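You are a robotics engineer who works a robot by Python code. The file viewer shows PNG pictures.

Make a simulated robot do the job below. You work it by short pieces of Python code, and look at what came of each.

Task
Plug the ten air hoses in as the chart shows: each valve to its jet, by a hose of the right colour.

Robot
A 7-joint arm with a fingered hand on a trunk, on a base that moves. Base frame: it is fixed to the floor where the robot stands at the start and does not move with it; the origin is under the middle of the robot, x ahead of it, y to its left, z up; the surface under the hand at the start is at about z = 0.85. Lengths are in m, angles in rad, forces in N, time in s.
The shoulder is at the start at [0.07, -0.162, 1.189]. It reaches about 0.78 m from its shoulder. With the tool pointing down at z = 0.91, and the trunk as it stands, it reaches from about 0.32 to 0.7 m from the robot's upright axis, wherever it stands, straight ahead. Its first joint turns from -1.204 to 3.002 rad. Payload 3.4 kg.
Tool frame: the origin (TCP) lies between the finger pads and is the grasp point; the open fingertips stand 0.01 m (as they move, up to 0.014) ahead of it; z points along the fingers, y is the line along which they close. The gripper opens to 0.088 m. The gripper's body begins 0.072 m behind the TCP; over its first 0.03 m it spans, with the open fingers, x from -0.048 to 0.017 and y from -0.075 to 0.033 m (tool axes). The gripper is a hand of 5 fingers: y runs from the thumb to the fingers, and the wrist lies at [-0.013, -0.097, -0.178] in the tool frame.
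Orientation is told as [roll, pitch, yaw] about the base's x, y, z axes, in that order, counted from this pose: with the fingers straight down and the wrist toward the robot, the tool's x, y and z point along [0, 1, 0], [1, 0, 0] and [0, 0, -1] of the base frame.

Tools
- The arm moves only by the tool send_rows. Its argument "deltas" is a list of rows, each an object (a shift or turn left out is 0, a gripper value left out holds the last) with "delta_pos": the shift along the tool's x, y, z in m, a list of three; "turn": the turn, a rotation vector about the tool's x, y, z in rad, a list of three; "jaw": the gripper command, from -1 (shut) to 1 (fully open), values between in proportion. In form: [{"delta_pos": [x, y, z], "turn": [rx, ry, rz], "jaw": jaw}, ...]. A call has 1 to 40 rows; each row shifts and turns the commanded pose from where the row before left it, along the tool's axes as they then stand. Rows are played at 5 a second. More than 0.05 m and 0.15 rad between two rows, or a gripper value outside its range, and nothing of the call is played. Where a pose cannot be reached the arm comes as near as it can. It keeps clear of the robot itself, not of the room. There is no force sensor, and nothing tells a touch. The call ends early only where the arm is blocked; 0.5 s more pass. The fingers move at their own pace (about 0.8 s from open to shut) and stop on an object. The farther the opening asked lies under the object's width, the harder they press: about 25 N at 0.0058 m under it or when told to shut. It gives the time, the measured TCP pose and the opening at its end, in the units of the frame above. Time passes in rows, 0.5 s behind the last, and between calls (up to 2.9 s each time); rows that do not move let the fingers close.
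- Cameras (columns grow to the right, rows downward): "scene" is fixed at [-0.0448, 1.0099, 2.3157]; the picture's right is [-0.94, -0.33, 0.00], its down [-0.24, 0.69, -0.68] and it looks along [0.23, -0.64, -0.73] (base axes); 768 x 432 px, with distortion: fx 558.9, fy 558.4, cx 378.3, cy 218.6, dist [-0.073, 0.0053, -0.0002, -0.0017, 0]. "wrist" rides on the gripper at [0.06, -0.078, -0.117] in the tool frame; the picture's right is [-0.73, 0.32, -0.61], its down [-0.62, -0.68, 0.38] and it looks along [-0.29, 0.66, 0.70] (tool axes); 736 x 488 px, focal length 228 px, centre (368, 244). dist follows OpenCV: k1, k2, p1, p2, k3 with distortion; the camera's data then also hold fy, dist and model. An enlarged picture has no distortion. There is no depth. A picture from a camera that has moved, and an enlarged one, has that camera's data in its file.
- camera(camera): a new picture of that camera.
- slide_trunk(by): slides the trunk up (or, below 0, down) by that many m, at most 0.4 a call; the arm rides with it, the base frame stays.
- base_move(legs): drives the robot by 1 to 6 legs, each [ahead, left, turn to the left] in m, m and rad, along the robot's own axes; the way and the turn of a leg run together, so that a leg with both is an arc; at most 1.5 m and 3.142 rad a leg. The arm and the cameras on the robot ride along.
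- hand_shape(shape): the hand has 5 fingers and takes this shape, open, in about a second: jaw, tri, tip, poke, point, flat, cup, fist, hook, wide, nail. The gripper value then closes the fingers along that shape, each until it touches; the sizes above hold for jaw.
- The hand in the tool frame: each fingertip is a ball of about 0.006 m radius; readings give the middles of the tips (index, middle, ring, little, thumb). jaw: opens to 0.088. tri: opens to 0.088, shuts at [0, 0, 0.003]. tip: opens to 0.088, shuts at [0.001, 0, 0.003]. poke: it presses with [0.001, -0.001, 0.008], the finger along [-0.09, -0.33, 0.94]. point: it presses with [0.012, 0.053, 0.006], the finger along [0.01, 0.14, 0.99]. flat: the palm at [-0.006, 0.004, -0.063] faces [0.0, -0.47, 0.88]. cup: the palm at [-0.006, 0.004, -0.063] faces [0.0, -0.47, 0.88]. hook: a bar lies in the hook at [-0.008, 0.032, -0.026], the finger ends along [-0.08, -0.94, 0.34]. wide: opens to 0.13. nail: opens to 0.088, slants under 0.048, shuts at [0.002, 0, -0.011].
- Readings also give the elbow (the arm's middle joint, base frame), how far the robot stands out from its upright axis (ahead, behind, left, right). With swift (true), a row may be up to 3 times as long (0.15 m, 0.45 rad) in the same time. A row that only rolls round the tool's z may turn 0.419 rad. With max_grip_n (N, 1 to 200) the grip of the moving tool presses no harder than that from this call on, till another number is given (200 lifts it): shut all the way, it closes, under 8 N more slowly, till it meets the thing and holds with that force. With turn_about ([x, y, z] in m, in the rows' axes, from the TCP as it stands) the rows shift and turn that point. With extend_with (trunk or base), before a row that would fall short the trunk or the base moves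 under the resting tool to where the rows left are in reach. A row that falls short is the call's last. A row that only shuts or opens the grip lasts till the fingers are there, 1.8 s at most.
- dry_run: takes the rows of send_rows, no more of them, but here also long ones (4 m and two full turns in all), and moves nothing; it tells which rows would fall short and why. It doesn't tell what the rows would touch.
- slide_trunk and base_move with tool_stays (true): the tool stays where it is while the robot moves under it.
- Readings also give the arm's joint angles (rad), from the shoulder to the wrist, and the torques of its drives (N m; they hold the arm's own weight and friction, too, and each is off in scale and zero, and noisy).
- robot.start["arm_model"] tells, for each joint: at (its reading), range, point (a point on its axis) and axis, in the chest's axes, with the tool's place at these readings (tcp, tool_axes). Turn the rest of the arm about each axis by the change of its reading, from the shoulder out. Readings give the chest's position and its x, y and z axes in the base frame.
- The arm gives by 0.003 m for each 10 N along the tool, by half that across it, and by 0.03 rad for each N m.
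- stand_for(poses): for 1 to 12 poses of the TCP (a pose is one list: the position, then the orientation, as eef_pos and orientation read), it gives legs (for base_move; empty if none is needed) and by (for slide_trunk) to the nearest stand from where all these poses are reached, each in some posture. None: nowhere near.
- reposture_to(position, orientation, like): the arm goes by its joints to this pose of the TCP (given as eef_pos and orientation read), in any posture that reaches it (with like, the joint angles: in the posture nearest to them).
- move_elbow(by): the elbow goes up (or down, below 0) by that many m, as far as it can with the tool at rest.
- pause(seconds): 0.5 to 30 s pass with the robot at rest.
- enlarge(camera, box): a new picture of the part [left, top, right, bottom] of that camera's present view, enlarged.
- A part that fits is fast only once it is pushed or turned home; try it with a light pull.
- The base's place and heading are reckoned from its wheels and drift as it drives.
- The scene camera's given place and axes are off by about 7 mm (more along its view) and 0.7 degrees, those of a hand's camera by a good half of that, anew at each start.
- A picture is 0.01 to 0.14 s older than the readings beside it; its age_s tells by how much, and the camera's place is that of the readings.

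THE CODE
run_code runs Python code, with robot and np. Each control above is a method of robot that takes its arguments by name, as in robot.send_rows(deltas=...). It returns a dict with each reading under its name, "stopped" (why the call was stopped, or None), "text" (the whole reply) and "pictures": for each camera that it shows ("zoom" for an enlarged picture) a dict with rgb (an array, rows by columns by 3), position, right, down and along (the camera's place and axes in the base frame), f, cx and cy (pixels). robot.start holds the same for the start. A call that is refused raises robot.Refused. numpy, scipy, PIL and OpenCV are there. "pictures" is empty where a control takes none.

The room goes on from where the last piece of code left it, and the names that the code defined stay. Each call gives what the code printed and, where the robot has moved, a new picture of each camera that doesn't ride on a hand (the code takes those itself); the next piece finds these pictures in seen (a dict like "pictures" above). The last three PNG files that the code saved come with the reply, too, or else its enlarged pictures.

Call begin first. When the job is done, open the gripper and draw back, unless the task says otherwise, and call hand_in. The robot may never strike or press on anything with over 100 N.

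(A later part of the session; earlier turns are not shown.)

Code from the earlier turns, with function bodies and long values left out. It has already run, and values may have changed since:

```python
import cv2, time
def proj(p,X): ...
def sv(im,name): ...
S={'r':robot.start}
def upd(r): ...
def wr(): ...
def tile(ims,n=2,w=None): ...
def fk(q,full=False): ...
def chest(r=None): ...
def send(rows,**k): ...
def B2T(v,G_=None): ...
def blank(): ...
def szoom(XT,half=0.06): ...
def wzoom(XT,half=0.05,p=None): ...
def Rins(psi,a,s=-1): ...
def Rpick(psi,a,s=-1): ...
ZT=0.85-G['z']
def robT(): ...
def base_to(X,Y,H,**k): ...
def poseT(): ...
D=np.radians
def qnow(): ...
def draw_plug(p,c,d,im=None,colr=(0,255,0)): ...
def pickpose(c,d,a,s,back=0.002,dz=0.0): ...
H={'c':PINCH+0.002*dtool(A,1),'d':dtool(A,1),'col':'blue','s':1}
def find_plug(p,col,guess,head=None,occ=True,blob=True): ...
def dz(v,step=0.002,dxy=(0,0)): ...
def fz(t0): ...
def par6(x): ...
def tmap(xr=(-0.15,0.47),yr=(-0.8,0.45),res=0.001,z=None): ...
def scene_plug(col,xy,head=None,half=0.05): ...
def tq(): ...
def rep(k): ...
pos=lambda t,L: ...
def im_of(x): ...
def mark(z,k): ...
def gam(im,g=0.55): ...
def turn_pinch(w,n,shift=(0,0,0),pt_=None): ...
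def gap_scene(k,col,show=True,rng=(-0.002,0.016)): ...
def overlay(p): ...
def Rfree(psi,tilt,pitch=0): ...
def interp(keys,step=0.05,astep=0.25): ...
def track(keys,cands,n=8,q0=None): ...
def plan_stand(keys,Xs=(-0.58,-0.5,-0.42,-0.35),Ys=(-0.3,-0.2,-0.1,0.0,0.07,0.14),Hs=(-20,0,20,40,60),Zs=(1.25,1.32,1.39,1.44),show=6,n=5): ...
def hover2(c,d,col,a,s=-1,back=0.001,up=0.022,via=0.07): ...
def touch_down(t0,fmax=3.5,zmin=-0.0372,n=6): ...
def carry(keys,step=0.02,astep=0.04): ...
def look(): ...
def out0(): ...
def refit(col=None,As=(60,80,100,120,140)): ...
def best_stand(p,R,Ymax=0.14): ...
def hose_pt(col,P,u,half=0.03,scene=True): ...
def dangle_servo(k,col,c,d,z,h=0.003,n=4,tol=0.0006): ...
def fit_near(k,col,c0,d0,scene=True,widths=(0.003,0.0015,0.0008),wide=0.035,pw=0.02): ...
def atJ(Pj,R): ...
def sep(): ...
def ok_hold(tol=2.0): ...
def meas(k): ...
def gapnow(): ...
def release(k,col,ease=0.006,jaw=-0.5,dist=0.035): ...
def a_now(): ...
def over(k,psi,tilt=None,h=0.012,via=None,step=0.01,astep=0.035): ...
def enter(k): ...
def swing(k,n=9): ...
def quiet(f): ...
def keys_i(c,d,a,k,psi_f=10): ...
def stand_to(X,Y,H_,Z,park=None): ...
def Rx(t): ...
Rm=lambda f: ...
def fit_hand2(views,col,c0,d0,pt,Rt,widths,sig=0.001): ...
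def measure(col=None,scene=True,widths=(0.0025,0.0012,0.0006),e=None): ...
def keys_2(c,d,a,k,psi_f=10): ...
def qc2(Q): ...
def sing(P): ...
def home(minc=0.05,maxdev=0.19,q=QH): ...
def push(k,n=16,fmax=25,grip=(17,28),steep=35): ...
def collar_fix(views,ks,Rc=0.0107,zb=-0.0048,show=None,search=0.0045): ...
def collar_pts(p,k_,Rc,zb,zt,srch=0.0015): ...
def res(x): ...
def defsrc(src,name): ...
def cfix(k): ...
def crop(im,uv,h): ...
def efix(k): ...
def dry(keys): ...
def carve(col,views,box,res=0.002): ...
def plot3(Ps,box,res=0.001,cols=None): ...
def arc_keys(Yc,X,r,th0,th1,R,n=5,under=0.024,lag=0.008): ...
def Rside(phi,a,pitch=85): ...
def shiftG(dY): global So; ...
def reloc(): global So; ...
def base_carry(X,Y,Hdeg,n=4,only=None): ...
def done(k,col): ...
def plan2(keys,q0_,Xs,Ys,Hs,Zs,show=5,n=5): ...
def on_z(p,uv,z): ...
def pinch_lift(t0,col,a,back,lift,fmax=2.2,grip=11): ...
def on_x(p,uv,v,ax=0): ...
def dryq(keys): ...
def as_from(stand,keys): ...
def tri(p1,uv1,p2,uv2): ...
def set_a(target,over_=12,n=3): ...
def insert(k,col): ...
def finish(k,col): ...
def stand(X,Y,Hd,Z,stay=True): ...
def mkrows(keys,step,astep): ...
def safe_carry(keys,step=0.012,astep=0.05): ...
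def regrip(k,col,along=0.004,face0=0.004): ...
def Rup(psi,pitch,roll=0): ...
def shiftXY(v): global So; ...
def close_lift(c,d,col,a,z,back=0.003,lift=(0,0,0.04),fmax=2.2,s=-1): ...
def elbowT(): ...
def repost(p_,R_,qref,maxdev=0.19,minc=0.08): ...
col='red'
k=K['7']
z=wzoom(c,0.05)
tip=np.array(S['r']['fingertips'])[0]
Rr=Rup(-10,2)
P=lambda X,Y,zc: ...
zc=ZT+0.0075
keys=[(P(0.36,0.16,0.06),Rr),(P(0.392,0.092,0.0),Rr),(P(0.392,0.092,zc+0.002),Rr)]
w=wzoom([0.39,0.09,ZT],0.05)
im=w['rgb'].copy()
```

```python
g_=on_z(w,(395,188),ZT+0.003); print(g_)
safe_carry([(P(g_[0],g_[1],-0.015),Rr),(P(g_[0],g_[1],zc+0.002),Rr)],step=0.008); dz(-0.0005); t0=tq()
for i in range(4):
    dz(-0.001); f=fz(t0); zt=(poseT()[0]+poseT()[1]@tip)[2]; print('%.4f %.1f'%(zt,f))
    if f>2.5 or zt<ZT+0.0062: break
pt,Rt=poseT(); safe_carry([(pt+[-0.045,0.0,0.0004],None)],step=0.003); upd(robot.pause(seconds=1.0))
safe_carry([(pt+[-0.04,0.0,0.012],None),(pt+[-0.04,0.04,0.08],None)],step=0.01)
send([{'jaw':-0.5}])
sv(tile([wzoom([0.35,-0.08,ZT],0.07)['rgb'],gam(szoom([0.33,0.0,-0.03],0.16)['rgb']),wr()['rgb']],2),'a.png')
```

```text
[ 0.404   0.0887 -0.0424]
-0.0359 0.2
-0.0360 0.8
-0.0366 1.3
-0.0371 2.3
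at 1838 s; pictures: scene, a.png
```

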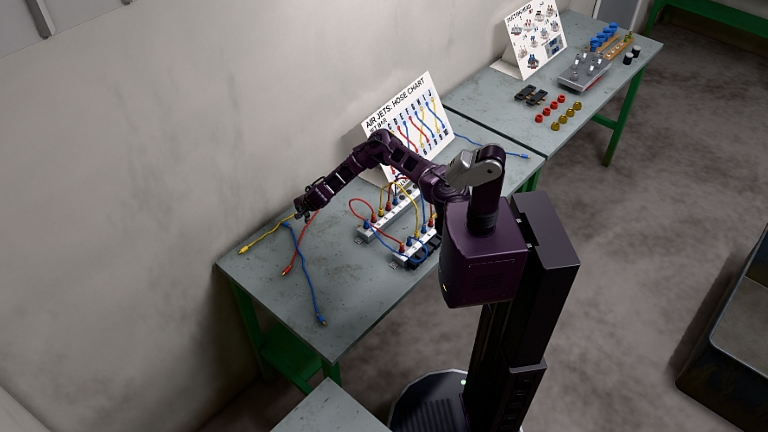

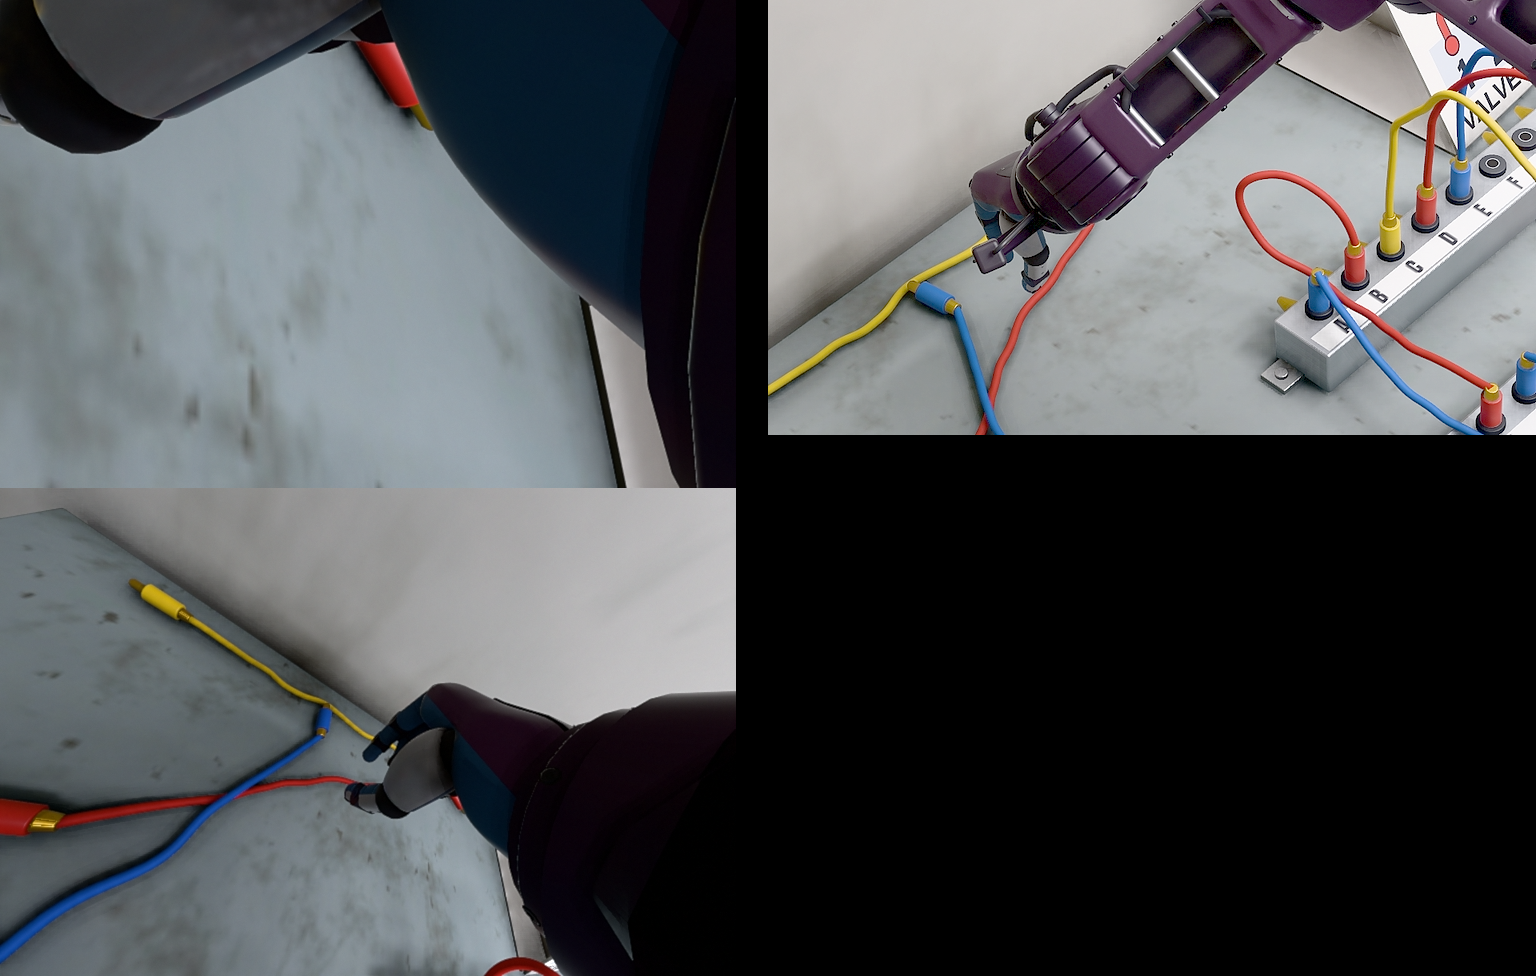

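```python
keys=[([0.33,-0.07,0.06],Rpick(D(-15),D(70)))]
print(dryq(keys)); safe_carry(keys,step=0.02,astep=0.1); print(qnow().round(2),elbowT())
w=wzoom([0.39,-0.08,ZT],0.06)
sv(tile([w['rgb'],wr()['rgb'],gam(szoom([0.3,0.0,0.0],0.18)['rgb'])],2),'a.png')
print(find_plug(w,'red',[0.39,-0.09],D(-110)),find_plug(w,'yellow',[0.425,-0.1],D(-90)))
```

```text
(True, 'every row is in reach')
[ 1.28  1.45 -2.03  1.24  0.86 -0.89  1.4 ] [ 0.062 -0.092  0.4  ]
(array([ 0.4092, -0.0895, -0.0381]), array([-0.5812, -0.8138,  0.    ]), 0.16605675573179324) (array([ 0.4334, -0.0934, -0.0381]), array([ 0.0352, -0.9994,  0.    ]), 0.23424902715791268)
at 1840 s; pictures: scene, a.png
```

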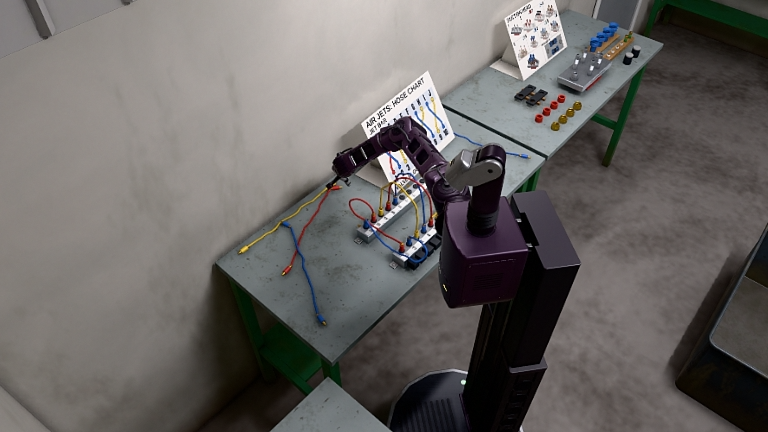

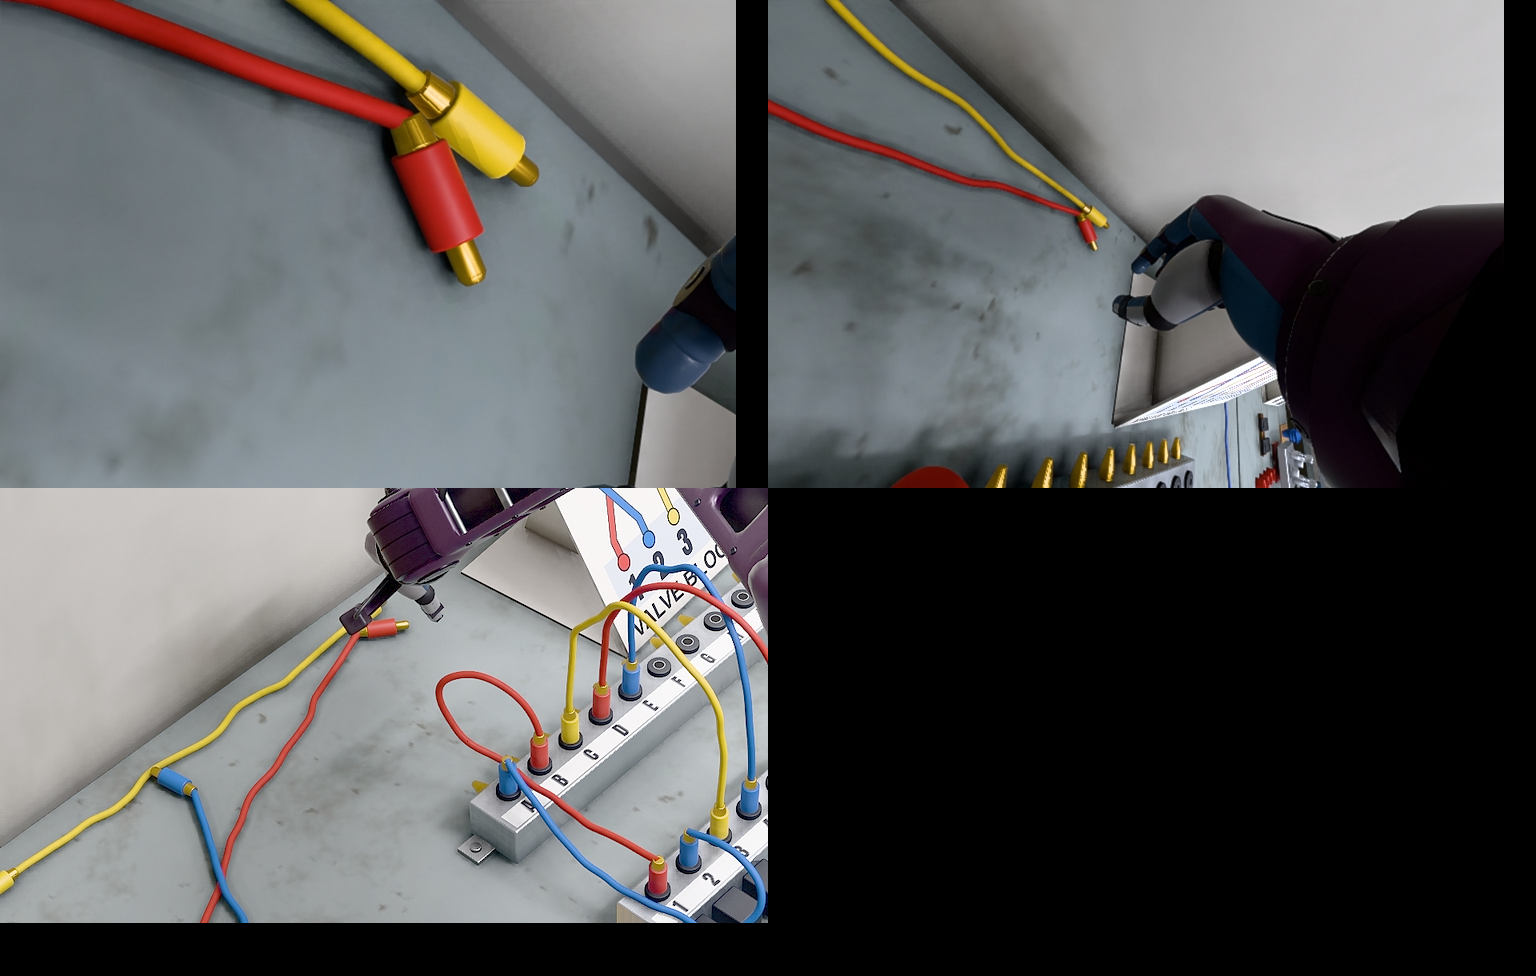

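```python
c,d,e_=find_plug(w,'red',[0.39,-0.09],D(-110))
cs,ds,hs=scene_plug('red',(0.397,-0.095),D(-126)); shiftXY(c-cs); c=cs.copy()
a=D(72); pg,Rg=pickpose(c,d,a,-1,-0.002)
kH=[(pg+[-0.02,0.01,0.04],Rg),([0.34,0.0,0.12],Rup(-15,45,-10)),([0.32,0.05,0.3],Rup(-5,75,-5)),([0.29,0.08,0.45],Rup(5,80,0)),([0.27,0.08,0.6],Rup(5,80,0))]
print(dryq([(pg+[0,0,0.03],Rg),(pg,Rg)]+kH))
send([{'jaw':-0.55}])
c,d,z=hover2(c,d,col,a,back=-0.002,via=0.06)
sv(tile([draw_plug(z,c,d),gam(szoom(c+[0,0,0.04],0.08)['rgb'])],2),'a.png')
```

```text
scene plug [ 0.3982 -0.0901 -0.0381] [-0.585 -0.811  0.   ] 0.31
(False, 'would fall short: row 2, 3, 4 (row 2: the arm is stretched; short by 0.042 m and 0.14 rad; another posture of the arm reaches the last pose; with exte')
NO: would fall short: row 3, 4 (row 3: the arm is stretched; short by 0.009 m and 0.035 rad; the last pose is in reach with the trunk moved by -0.15 m; with extend_with the robot looks for a place from which the rows are in reach)
fingertips at the last pose, as now bent (base frame): [[0.632, -0.396, 0.913], [0.629, -0.376, 0.956], [0.618, -0.379, 0.967], [0.611, -0.383, 0.976], [0.616, -0.367, 0.914
Traceback (most recent call last):
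  File "code316", line 7, in <module>
    c,d,z=hover2(c,d,col,a,back=-0.002,via=0.06)
          ~~~~~~^^^^^^^^^^^^^^^^^^^^^^^^^^^^^^^^
  File "code122", line 4, in hover2
    if via and gotoT(pg+off+[0,0,via],Rg,step=0.03,astep=0.12) is None: raise RuntimeError('no reach')
                                                                        ^^^^^^^^^^^^^^^^^^^^^^^^^^^^^^
RuntimeError: no reach
at 1841 s; pictures: scene, 3842_zoom.png
```

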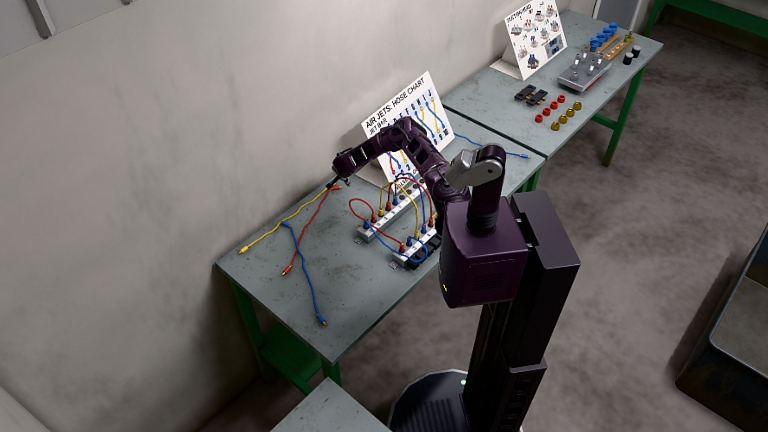

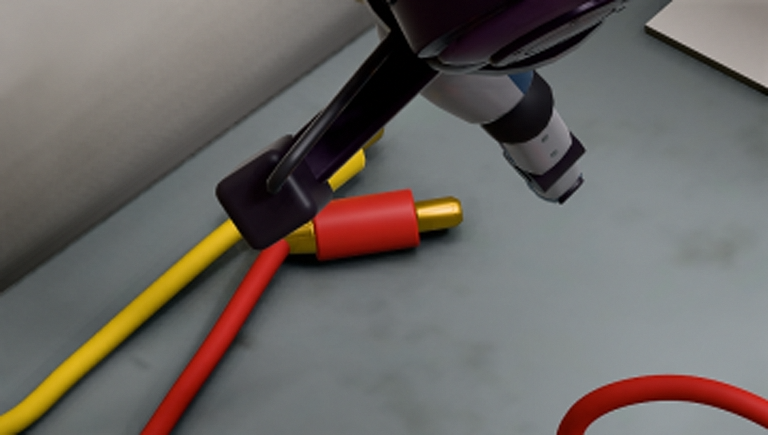

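```python
print(robT().round(3))
x,y,h=robT(); base_to(-0.34,y,h,tool_stays=True); print(qnow().round(2),elbowT())
w=wzoom([0.39,-0.08,ZT],0.06); c2,d2,e_=find_plug(w,'red',[0.398,-0.09],D(-126)); print(c2,d2); shiftXY(c2-cs); c=cs.copy(); d=d2
print(dryq([(pg+[0,0,0.03],Rg),(pg,Rg)]+kH))
sv(draw_plug(w,c2,d2),'a.png')
```

```text
[-0.394  0.104  0.899]
base [-0.3389  0.1079  0.8976] None
[ 1.27  1.58 -2.02  1.54  0.71 -1.02  1.56] [ 0.085 -0.121  0.412]
[ 0.3964 -0.0903 -0.0381] [-0.5784 -0.8157  0.    ]
(False, 'would fall short: row 3 (row 3: the arm is stretched; short by 0.031 m and 0.0 rad; another posture of the arm reaches the last pose; with extend_with')
at 1843 s; pictures: scene, a.png
```

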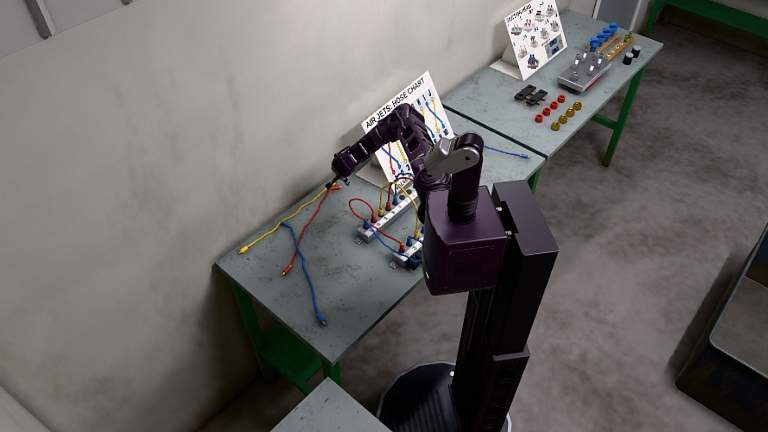

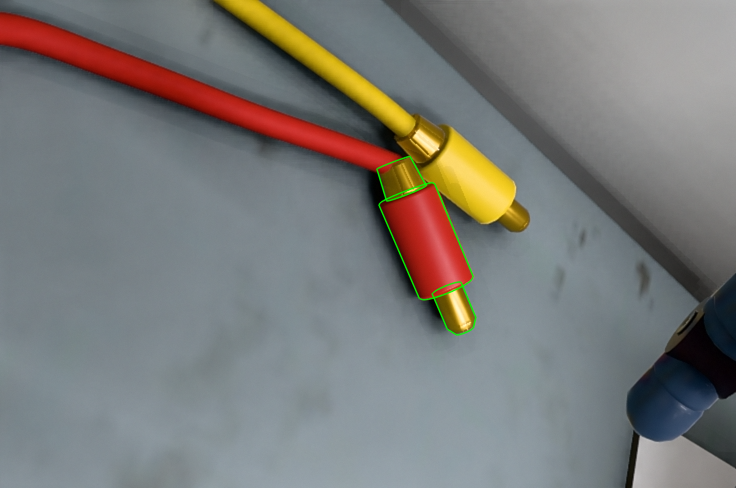

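```python
for dZ in (0,0.05,0.1):
    for a_ in (72,85):
        pg,Rg=pickpose(c,d,D(a_),-1,-0.002)
        print(dZ,a_,dryq([(pg+[0,0,0.05+dZ],Rg),(pg+[0,0,dZ-0.004],Rg)])[1][:90])
q=qnow(); p_,R_,P_,Ax=fk(q,True); cp,cR=chest(); print(np.array([B2T(cp+cR@v) for v in P_]).round(3))
blank()
```

```text
0 72 would fall short: row 3 (row 3: the arm is stretched; short by 0.035 m and 0.0 rad; the la
0 85 every row is in reach
0.05 72 every row is in reach
0.05 85 every row is in reach
0.1 72 every row is in reach
0.1 85 every row is in reach
[[-0.216  0.1    0.427]
 [-0.164  0.058  0.427]
 [-0.092 -0.     0.428]
 [ 0.089 -0.121  0.409]
 [ 0.151 -0.093  0.353]
 [ 0.238  0.004  0.233]
 [ 0.266 -0.019  0.192]]
at 1843 s; pictures: scene, n.png
```

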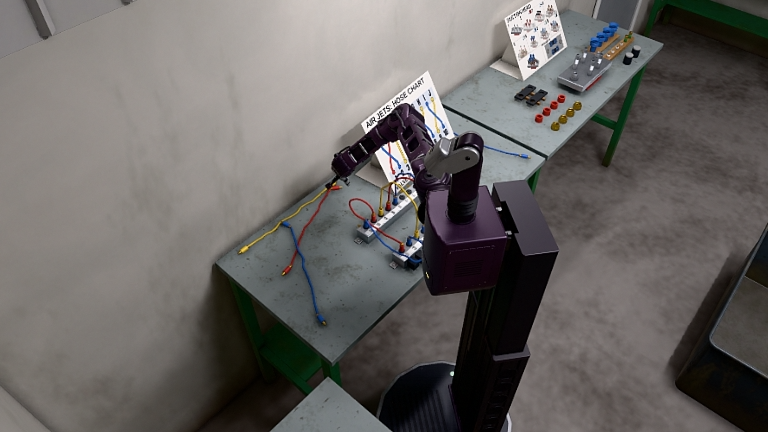

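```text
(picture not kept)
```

```python
upd(robot.slide_trunk(by=-0.045,tool_stays=True))
a=D(76); pg,Rg=pickpose(c,d,a,-1,-0.002)
print(dryq([(pg+[0,0,0.03],Rg),(pg,Rg)]+kH))
c,d,z=hover2(c,d,col,a,back=-0.002,via=0.06); print(elbowT())
sv(tile([draw_plug(z,c,d),gam(szoom(c+[-0.06,0.03,0.06],0.15)['rgb'])],2),'a.png')
```

```text
(True, 'every row is in reach')
plug [ 0.3986 -0.0871 -0.0381] [-0.583 -0.813  0.   ] 0.14 q [ 1.05  1.23 -1.93  0.75  1.24 -0.82  1.4 ]
[ 0.121 -0.035  0.312]
at 1847 s; pictures: scene, a.png
```

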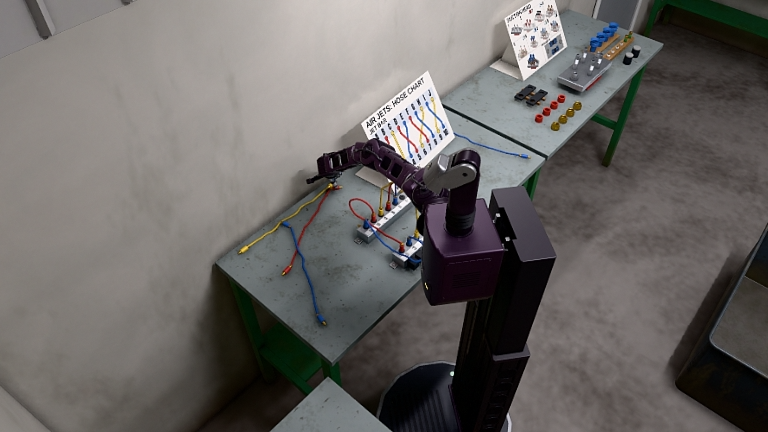

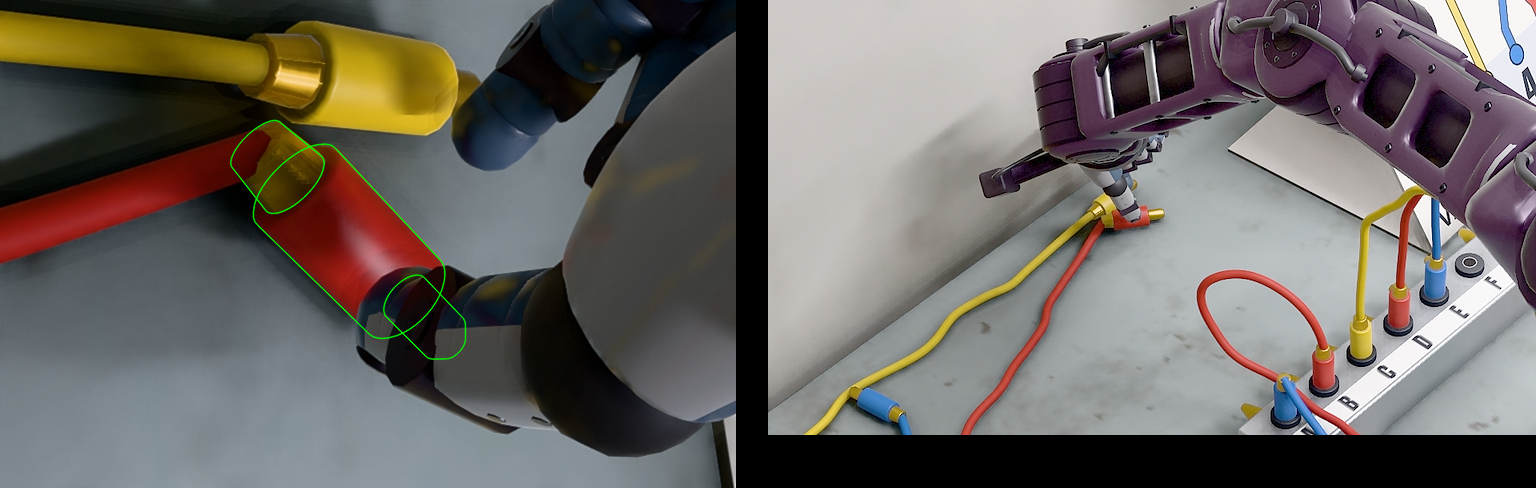

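```python
import time,inspect
for n in ['poseT','robT','send','carry','safe_carry','dry','dryq','as_from','dz','turn_pinch','jgo','repost','stand','base_to','base_carry','plan2','Rins','Rpick','Rside','Rup','pickpose','hover2','close_lift','touch_down','look','refit','measure','meas','rep']:
    try:
        print(defsrc(n))
    except Exception as e:
        print(n,'ERR',e)
blank()
```

```text
poseT ERR defsrc() missing 1 required positional argument: 'name'
robT ERR defsrc() missing 1 required positional argument: 'name'
send ERR defsrc() missing 1 required positional argument: 'name'
carry ERR defsrc() missing 1 required positional argument: 'name'
safe_carry ERR defsrc() missing 1 required positional argument: 'name'
dry ERR defsrc() missing 1 required positional argument: 'name'
dryq ERR defsrc() missing 1 required positional argument: 'name'
as_from ERR defsrc() missing 1 required positional argument: 'name'
dz ERR defsrc() missing 1 required positional argument: 'name'
turn_pinch ERR defsrc() missing 1 required positional argument: 'name'
jgo ERR defsrc() missing 1 required positional argument: 'name'
repost ERR defsrc() missing 1 required positional argument: 'name'
stand ERR defsrc() missing 1 required positional argument: 'name'
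base_to ERR defsrc() missing 1 required positional argument: 'name'
base_carry ERR defsrc() missing 1 required positional argument: 'name'
plan2 ERR defsrc() missing 1 required positional argument: 'name'
Rins ERR defsrc() missing 1 required positional argument: 'name'
Rpick ERR defsrc() missing 1 required positional argument: 'name'
Rside ERR defsrc() missing 1 required positional argument: 'name'
Rup ERR defsrc() missing 1 required positional argument: 'name'
pickpose ERR defsrc() missing 1 required positional argument: 'name'
hover2 ERR defsrc() missing 1 required positional argument: 'name'
close_lift ERR defsrc() missing 1 required positional argument: 'name'
touch_down ERR defsrc() missing 1 required positional argument: 'name'
look ERR defsrc() missing 1 required positional argument: 'name'
refit ERR defsrc() missing 1 required positional argument: 'name'
measure ERR defsrc() missing 1 required positional argument: 'name'
meas ERR defsrc() missing 1 required positional argument: 'name'
rep ERR defsrc() missing 1 required positional argument: 'name'
at 1847 s; pictures: n.png
```

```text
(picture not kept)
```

```python
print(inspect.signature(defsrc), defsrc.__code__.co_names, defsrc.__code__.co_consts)
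import types
fs=[(n,v) for n,v in globals().items() if isinstance(v,types.FunctionType)]
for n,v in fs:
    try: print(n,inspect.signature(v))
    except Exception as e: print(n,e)
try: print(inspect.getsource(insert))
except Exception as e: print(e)
blank()
```

```text
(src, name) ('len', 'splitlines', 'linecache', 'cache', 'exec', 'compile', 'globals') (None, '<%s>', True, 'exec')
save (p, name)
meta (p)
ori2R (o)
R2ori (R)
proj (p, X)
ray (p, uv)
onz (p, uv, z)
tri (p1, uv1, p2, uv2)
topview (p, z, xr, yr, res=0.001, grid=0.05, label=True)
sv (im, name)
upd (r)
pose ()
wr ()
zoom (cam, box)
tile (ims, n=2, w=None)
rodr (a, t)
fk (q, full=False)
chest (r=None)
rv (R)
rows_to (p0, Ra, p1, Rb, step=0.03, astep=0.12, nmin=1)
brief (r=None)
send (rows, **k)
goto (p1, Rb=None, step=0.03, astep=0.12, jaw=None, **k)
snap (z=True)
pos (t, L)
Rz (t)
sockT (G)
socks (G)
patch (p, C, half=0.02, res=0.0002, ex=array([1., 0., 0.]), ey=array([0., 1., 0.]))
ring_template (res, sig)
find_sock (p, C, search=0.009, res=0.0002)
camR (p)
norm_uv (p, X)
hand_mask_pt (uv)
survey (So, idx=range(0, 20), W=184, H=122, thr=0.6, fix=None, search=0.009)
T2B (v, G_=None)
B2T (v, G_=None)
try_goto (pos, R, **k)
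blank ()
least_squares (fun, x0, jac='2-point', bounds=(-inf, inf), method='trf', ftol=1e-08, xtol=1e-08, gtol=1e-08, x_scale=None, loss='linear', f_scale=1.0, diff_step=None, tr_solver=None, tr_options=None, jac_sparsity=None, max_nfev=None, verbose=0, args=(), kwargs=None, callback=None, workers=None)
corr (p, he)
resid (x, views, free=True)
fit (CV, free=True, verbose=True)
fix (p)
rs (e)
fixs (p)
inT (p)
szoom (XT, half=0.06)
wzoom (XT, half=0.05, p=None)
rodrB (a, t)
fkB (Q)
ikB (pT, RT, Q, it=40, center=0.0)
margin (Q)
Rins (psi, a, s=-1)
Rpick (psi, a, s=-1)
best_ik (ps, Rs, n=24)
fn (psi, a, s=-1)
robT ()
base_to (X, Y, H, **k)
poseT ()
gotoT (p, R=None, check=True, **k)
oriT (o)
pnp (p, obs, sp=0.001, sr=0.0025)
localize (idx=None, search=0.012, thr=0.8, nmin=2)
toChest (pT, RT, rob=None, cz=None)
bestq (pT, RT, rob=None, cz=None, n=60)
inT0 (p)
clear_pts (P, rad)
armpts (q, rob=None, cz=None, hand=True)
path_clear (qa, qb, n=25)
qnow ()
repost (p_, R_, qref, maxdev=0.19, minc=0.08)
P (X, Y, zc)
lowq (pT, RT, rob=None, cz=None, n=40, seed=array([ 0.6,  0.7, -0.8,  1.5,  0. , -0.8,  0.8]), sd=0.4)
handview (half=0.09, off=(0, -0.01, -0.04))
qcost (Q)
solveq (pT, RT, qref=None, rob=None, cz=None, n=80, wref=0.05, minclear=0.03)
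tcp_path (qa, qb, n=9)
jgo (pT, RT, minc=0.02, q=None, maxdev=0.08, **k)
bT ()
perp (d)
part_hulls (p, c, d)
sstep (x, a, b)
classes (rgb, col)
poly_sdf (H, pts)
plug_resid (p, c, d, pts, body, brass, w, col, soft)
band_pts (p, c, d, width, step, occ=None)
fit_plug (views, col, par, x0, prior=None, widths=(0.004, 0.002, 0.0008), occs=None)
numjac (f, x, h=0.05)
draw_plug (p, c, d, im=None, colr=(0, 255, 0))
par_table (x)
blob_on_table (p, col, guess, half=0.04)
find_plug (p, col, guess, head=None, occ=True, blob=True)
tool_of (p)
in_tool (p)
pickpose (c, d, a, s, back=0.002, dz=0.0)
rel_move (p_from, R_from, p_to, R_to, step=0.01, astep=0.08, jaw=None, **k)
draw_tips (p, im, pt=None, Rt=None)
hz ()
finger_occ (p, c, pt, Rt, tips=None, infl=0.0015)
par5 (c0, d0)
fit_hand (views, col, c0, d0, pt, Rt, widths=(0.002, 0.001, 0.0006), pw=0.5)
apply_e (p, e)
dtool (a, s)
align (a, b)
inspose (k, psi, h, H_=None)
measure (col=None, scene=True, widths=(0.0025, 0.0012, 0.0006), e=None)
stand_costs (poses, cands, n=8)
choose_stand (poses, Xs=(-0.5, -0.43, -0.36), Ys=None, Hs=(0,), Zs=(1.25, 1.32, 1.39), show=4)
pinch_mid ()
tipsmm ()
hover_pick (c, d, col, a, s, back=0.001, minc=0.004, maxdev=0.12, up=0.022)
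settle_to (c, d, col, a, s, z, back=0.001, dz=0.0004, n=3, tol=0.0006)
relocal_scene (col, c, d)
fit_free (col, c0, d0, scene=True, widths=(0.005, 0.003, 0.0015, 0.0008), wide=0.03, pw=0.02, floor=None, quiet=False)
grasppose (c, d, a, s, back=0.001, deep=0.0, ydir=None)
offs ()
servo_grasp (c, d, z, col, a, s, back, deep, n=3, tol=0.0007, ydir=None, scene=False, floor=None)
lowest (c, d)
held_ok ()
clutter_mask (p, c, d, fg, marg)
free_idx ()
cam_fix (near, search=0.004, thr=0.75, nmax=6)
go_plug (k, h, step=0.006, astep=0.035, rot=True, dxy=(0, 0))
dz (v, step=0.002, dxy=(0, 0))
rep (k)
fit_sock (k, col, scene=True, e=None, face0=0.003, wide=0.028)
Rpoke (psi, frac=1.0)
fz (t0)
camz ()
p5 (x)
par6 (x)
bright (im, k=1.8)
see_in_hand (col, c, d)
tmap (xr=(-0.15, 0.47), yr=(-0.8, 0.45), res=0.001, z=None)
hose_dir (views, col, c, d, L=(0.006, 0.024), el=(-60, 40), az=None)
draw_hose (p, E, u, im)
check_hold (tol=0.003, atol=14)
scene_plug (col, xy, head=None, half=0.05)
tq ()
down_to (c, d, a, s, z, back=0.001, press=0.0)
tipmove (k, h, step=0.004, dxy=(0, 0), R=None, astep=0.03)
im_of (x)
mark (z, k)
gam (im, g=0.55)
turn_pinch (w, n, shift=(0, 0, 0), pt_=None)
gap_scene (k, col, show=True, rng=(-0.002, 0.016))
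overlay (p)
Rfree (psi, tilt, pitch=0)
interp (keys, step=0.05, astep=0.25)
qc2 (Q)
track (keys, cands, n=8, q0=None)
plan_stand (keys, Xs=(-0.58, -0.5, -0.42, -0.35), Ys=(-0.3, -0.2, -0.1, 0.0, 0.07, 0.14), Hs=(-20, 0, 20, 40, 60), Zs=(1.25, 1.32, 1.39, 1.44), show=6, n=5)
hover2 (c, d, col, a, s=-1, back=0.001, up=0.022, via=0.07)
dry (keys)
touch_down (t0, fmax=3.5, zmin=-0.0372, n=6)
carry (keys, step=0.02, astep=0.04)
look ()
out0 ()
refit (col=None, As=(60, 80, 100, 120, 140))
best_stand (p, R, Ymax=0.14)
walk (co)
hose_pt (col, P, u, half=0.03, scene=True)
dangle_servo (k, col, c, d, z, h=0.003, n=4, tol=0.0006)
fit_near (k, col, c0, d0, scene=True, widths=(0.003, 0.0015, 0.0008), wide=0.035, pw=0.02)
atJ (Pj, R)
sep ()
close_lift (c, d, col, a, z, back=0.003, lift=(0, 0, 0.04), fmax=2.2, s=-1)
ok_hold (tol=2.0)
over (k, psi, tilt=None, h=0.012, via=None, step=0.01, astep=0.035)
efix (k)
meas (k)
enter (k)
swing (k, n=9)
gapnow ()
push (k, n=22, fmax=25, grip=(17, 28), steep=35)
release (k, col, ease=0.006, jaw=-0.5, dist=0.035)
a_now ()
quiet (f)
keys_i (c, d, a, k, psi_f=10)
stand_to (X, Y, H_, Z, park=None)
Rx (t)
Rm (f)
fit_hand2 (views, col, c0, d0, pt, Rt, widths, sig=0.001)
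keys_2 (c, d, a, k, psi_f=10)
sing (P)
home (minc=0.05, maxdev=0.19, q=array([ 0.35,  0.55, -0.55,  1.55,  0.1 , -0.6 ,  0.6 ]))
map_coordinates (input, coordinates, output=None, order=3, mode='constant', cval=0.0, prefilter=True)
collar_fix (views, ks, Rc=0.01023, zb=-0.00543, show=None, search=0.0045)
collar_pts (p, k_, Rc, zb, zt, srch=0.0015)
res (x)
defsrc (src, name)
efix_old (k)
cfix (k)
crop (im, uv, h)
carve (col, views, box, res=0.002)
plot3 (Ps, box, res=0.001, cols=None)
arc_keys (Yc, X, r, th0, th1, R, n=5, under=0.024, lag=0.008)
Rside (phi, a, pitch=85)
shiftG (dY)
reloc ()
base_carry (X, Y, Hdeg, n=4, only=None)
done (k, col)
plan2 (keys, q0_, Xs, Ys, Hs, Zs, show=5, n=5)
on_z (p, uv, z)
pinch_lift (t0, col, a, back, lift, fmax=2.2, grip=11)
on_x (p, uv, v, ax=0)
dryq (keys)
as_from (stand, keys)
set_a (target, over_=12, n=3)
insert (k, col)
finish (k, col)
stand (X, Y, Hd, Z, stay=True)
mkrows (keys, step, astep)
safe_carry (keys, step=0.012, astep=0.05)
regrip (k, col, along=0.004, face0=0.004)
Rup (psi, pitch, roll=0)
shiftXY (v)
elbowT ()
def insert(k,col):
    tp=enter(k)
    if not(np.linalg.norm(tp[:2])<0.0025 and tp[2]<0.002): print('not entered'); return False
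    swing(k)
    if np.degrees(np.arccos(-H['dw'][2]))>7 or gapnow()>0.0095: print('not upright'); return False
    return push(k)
at 1847 s; pictures: n.png
```

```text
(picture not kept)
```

```python
blank()
```

```text
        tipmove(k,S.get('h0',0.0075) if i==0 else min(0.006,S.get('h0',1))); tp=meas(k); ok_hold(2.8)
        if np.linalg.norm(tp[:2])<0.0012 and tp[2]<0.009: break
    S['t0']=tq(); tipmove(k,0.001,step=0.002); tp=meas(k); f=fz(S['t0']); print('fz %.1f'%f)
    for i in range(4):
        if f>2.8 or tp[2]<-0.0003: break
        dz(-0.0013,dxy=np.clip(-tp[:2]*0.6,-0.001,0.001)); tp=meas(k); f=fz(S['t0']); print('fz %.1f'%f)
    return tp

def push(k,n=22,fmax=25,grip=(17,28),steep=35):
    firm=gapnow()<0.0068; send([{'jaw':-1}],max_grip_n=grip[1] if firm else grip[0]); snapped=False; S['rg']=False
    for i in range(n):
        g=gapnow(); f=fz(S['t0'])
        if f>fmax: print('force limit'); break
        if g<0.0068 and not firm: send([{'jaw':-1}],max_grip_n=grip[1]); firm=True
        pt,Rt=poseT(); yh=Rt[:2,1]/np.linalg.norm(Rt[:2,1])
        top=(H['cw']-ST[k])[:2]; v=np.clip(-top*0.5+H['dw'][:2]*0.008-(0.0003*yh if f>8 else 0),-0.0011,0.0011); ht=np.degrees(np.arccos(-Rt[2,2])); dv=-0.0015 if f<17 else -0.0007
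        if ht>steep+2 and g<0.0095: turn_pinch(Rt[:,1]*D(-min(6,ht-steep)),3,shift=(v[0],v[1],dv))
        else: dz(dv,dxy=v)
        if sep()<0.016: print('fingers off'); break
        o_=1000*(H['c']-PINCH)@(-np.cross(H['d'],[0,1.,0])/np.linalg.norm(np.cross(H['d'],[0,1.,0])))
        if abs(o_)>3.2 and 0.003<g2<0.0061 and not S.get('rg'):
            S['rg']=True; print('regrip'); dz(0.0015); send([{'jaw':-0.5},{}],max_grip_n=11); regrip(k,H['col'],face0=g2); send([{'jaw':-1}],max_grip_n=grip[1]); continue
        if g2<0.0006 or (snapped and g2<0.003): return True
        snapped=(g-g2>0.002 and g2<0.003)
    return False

at 1847 s; pictures: n.png
```

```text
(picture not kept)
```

```python
print(kH)
sv(tile([tmap(),wr()['rgb']],2,760),'a.png')
```

```text
[(array([ 0.3773, -0.0813,  0.0044]), array([[ 0.5527,  0.8138, -0.1796],
       [ 0.7739, -0.5812, -0.2515],
       [-0.309 ,  0.    , -0.9511]])), ([0.34, 0.0, 0.12], array([[ 0.1363,  0.7176,  0.683 ],
       [ 0.983 , -0.0125, -0.183 ],
       [-0.1228,  0.6964, -0.7071]])), ([0.32, 0.05, 0.3], array([[ 0.0644,  0.2644,  0.9623],
       [ 0.9944,  0.0644, -0.0842],
       [-0.0842,  0.9623, -0.2588]])), ([0.29, 0.08, 0.45], array([[-0.0872,  0.173 ,  0.9811],
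       [ 0.9962,  0.0151,  0.0858],
       [ 0.    ,  0.9848, -0.1736]])), ([0.27, 0.08, 0.6], array([[-0.0872,  0.173 ,  0.9811],
       [ 0.9962,  0.0151,  0.0858],
       [ 0.    ,  0.9848, -0.1736]]))]
at 1847 s; pictures: a.png
```

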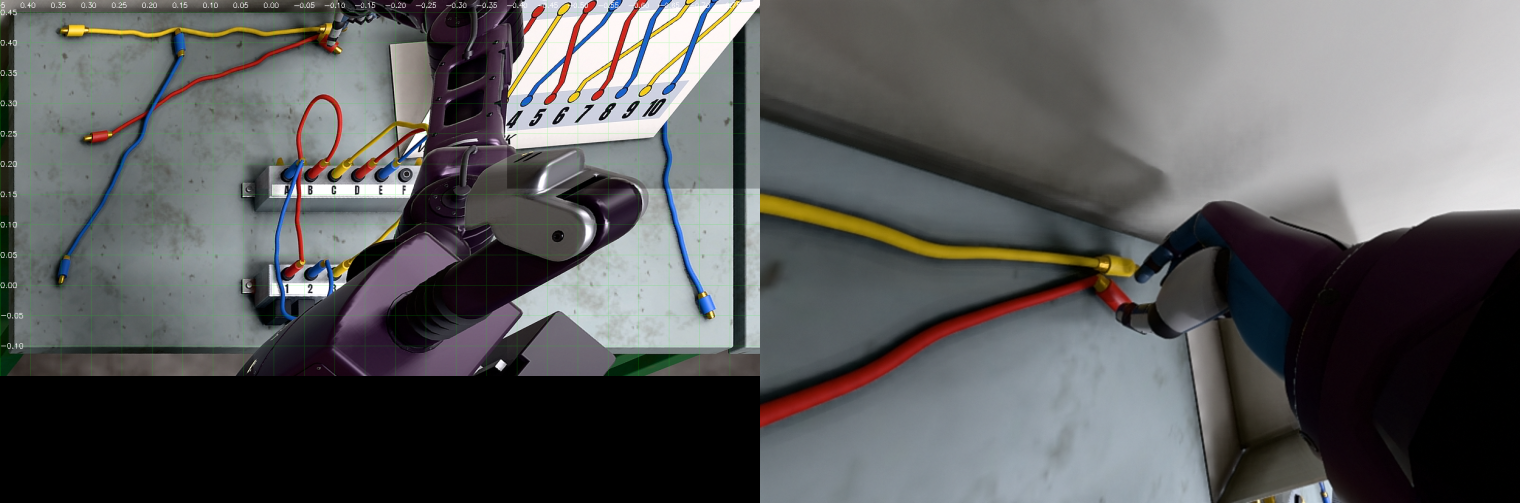

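```python
print(c,d,np.degrees(a),col,k,poseT()[0].round(4))
try:
    close_lift(c,d,col,a,z,back=-0.002,lift=(-0.015,0.005,0.02))
except Exception as e: print('ERR',e)
pt,Rt=poseT()
sv(tile([gam(wr()['rgb']),szoom(pt,0.06)['rgb']]+H.get('ims',[])[:1],3,600),'a.png')
```

```text
[ 0.3986 -0.0871 -0.0381] [-0.5826 -0.8128  0.    ] 76.0 red 6 [ 0.4007 -0.089  -0.0163]
 z -0.0304 fz -0.2
 z -0.0326 fz -3.0
 z -0.0328 fz -0.9
 z -0.0342 fz 1.2
 z -0.0343 fz 4.4
 eased 1.0
[[0.1, 10.1, 3.1], [-7.0, -2.4, -46.1], [-0.8, -11.3, 2.9]]
plug [ 0.3834 -0.0814 -0.0186] [-0.64 -0.77  0.04] err 0.15 | tool [0.9 0.1 2.3] [-0.98 -0.07  0.21] a 78 out -0.0 along -0.7 sh [0. 0. 0.] 
(np.float64(-0.2), np.float64(-0.8))
at 1855 s; pictures: scene, a.png
```

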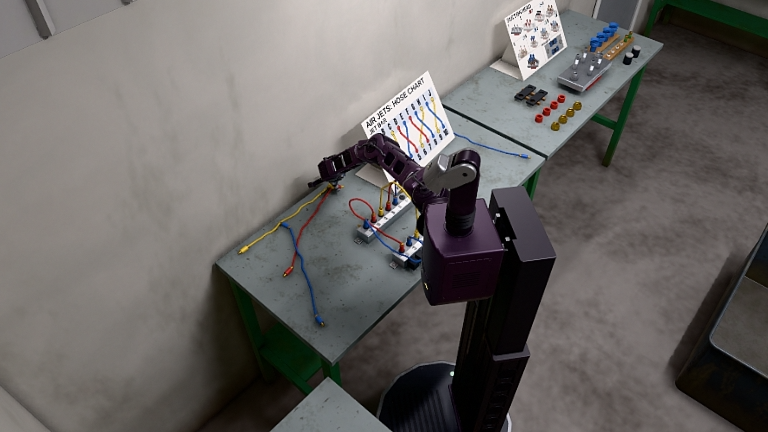

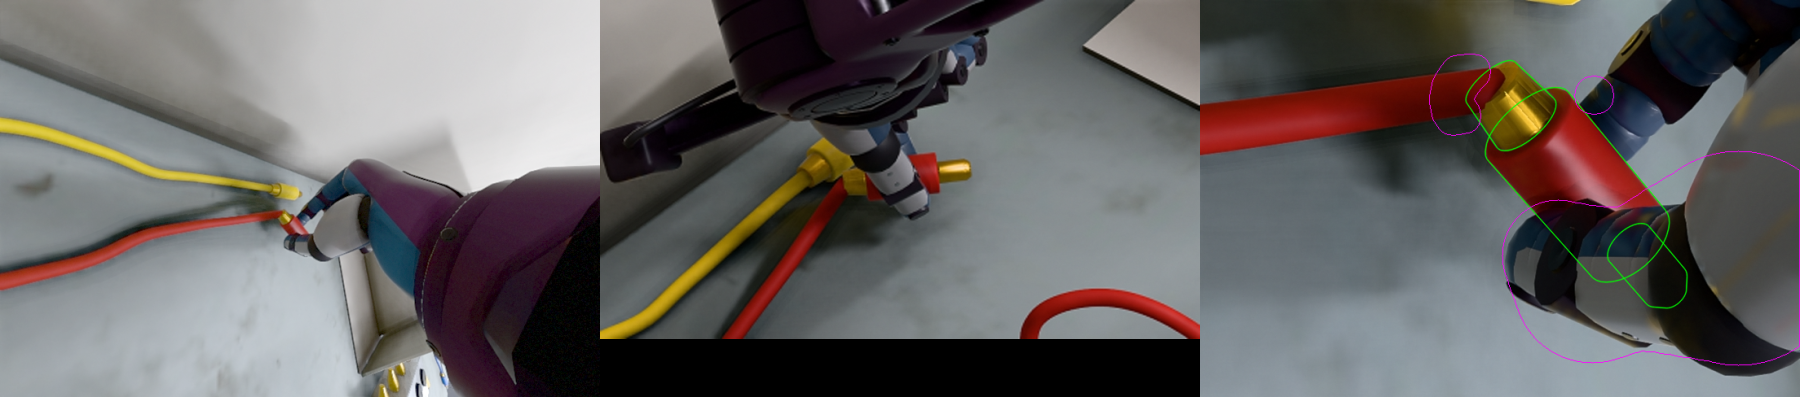

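```python
send([{'jaw':-1}],max_grip_n=14)
safe_carry(kH[1:2],step=0.012,astep=0.06)
look(); print(out0(),qnow().round(2))
pt,Rt=poseT()
sv(tile([gam(wr()['rgb']),tmap(yr=(-0.3,0.45))]+H.get('ims',[])[:1],3,600),'a.png')
```

```text
plug [ 0.3418 -0.0014  0.119 ] [-0.04 -1.   -0.06] err 0.20 | tool [ 0.9 -0.3  3.1] [-0.98 -0.06  0.19] a 79 out 0.7 along -0.4 sh [0. 0. 0.] 
(np.float64(1.2), np.float64(-0.1)) [ 1.1   1.68 -1.94  1.95 -0.31 -1.38  2.22]
at 1860 s; pictures: scene, a.png
```

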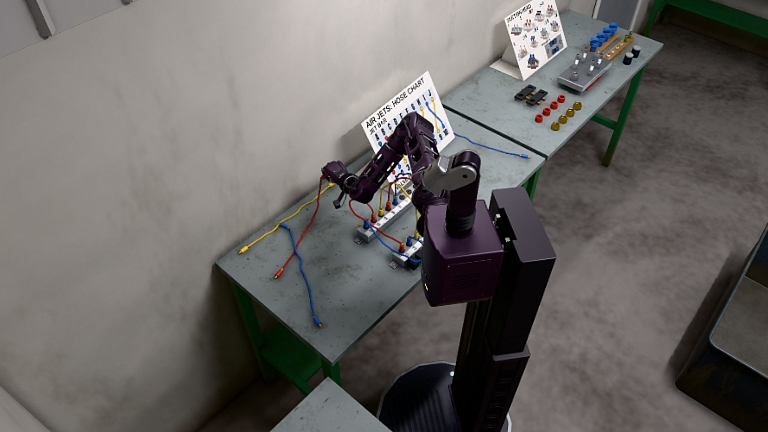

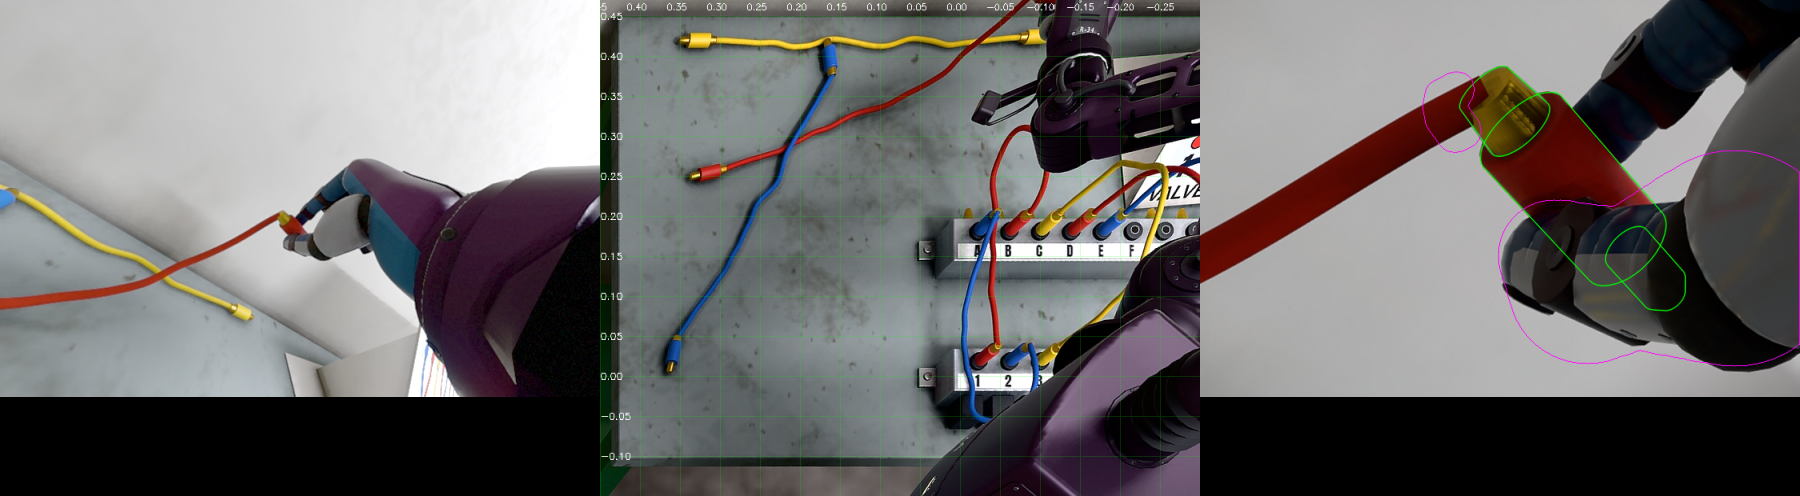

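```python
safe_carry(kH[2:3],step=0.012,astep=0.06)
look(); print(out0(),qnow().round(2))
pt,Rt=poseT()
sv(tile([gam(wr()['rgb']),szoom([0.27,0.17,0.08],0.3)['rgb']]+H.get('ims',[])[:1],3,600),'a.png')
```

```text
plug [0.3217 0.0504 0.2974] [ 0.07 -1.   -0.02] err 0.21 | tool [ 1.1 -0.6  3. ] [-0.99 -0.07  0.16] a 81 out 0.7 along -0.6 sh [0. 0. 0.] 
(np.float64(1.5), np.float64(-0.1)) [ 1.98  1.93 -2.38  2.2  -0.82 -1.42  1.8 ]
at 1864 s; pictures: scene, a.png
```

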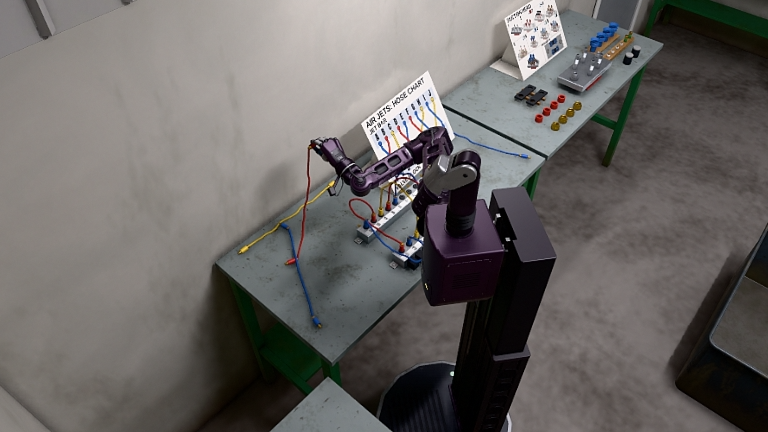

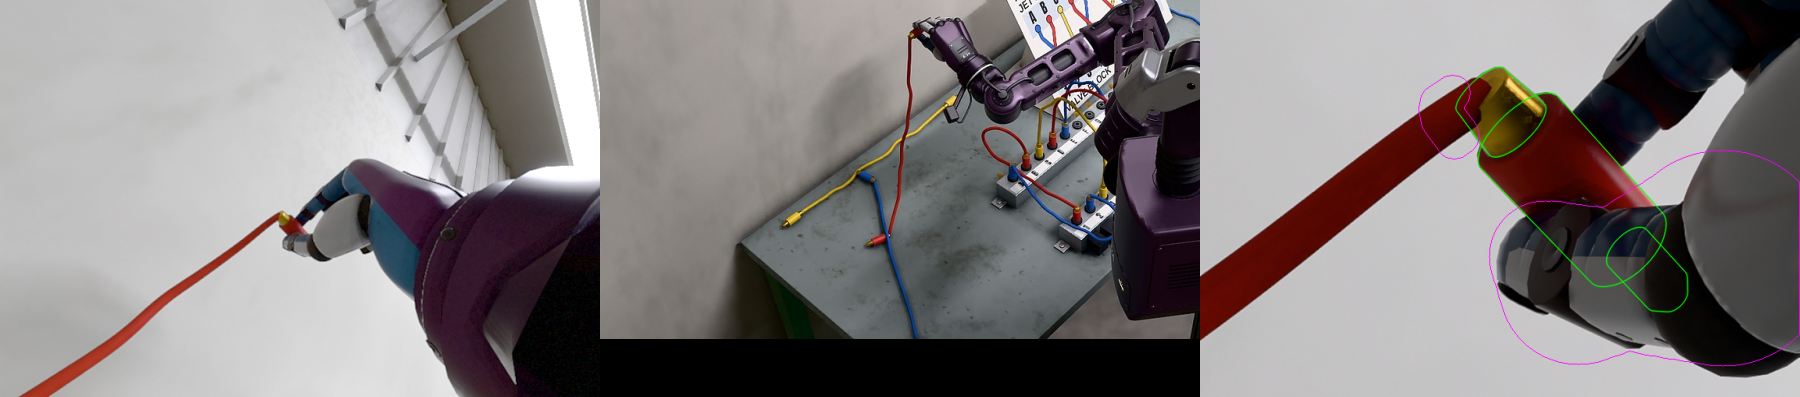

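```python
safe_carry([([0.305,0.065,0.375],kH[3][1])],step=0.008,astep=0.05)
a1=szoom([0.27,0.17,0.0],0.2)['rgb']
look(); print(out0(),qnow().round(2))
sv(tile([gam(wr()['rgb']),a1]+H.get('ims',[])[:1],3,600),'a.png')
```

```text
plug [0.31   0.0659 0.3717] [ 0.22 -0.98 -0.02] err 0.17 | tool [ 0.2 -0.3  4. ] [-0.99  0.01  0.13] a 82 out 1.5 along 0.3 sh [0. 0. 0.] 
(np.float64(1.9), np.float64(0.6)) [ 1.98  2.03 -2.12  2.3  -0.77 -1.19  1.79]
at 1868 s; pictures: scene, a.png
```

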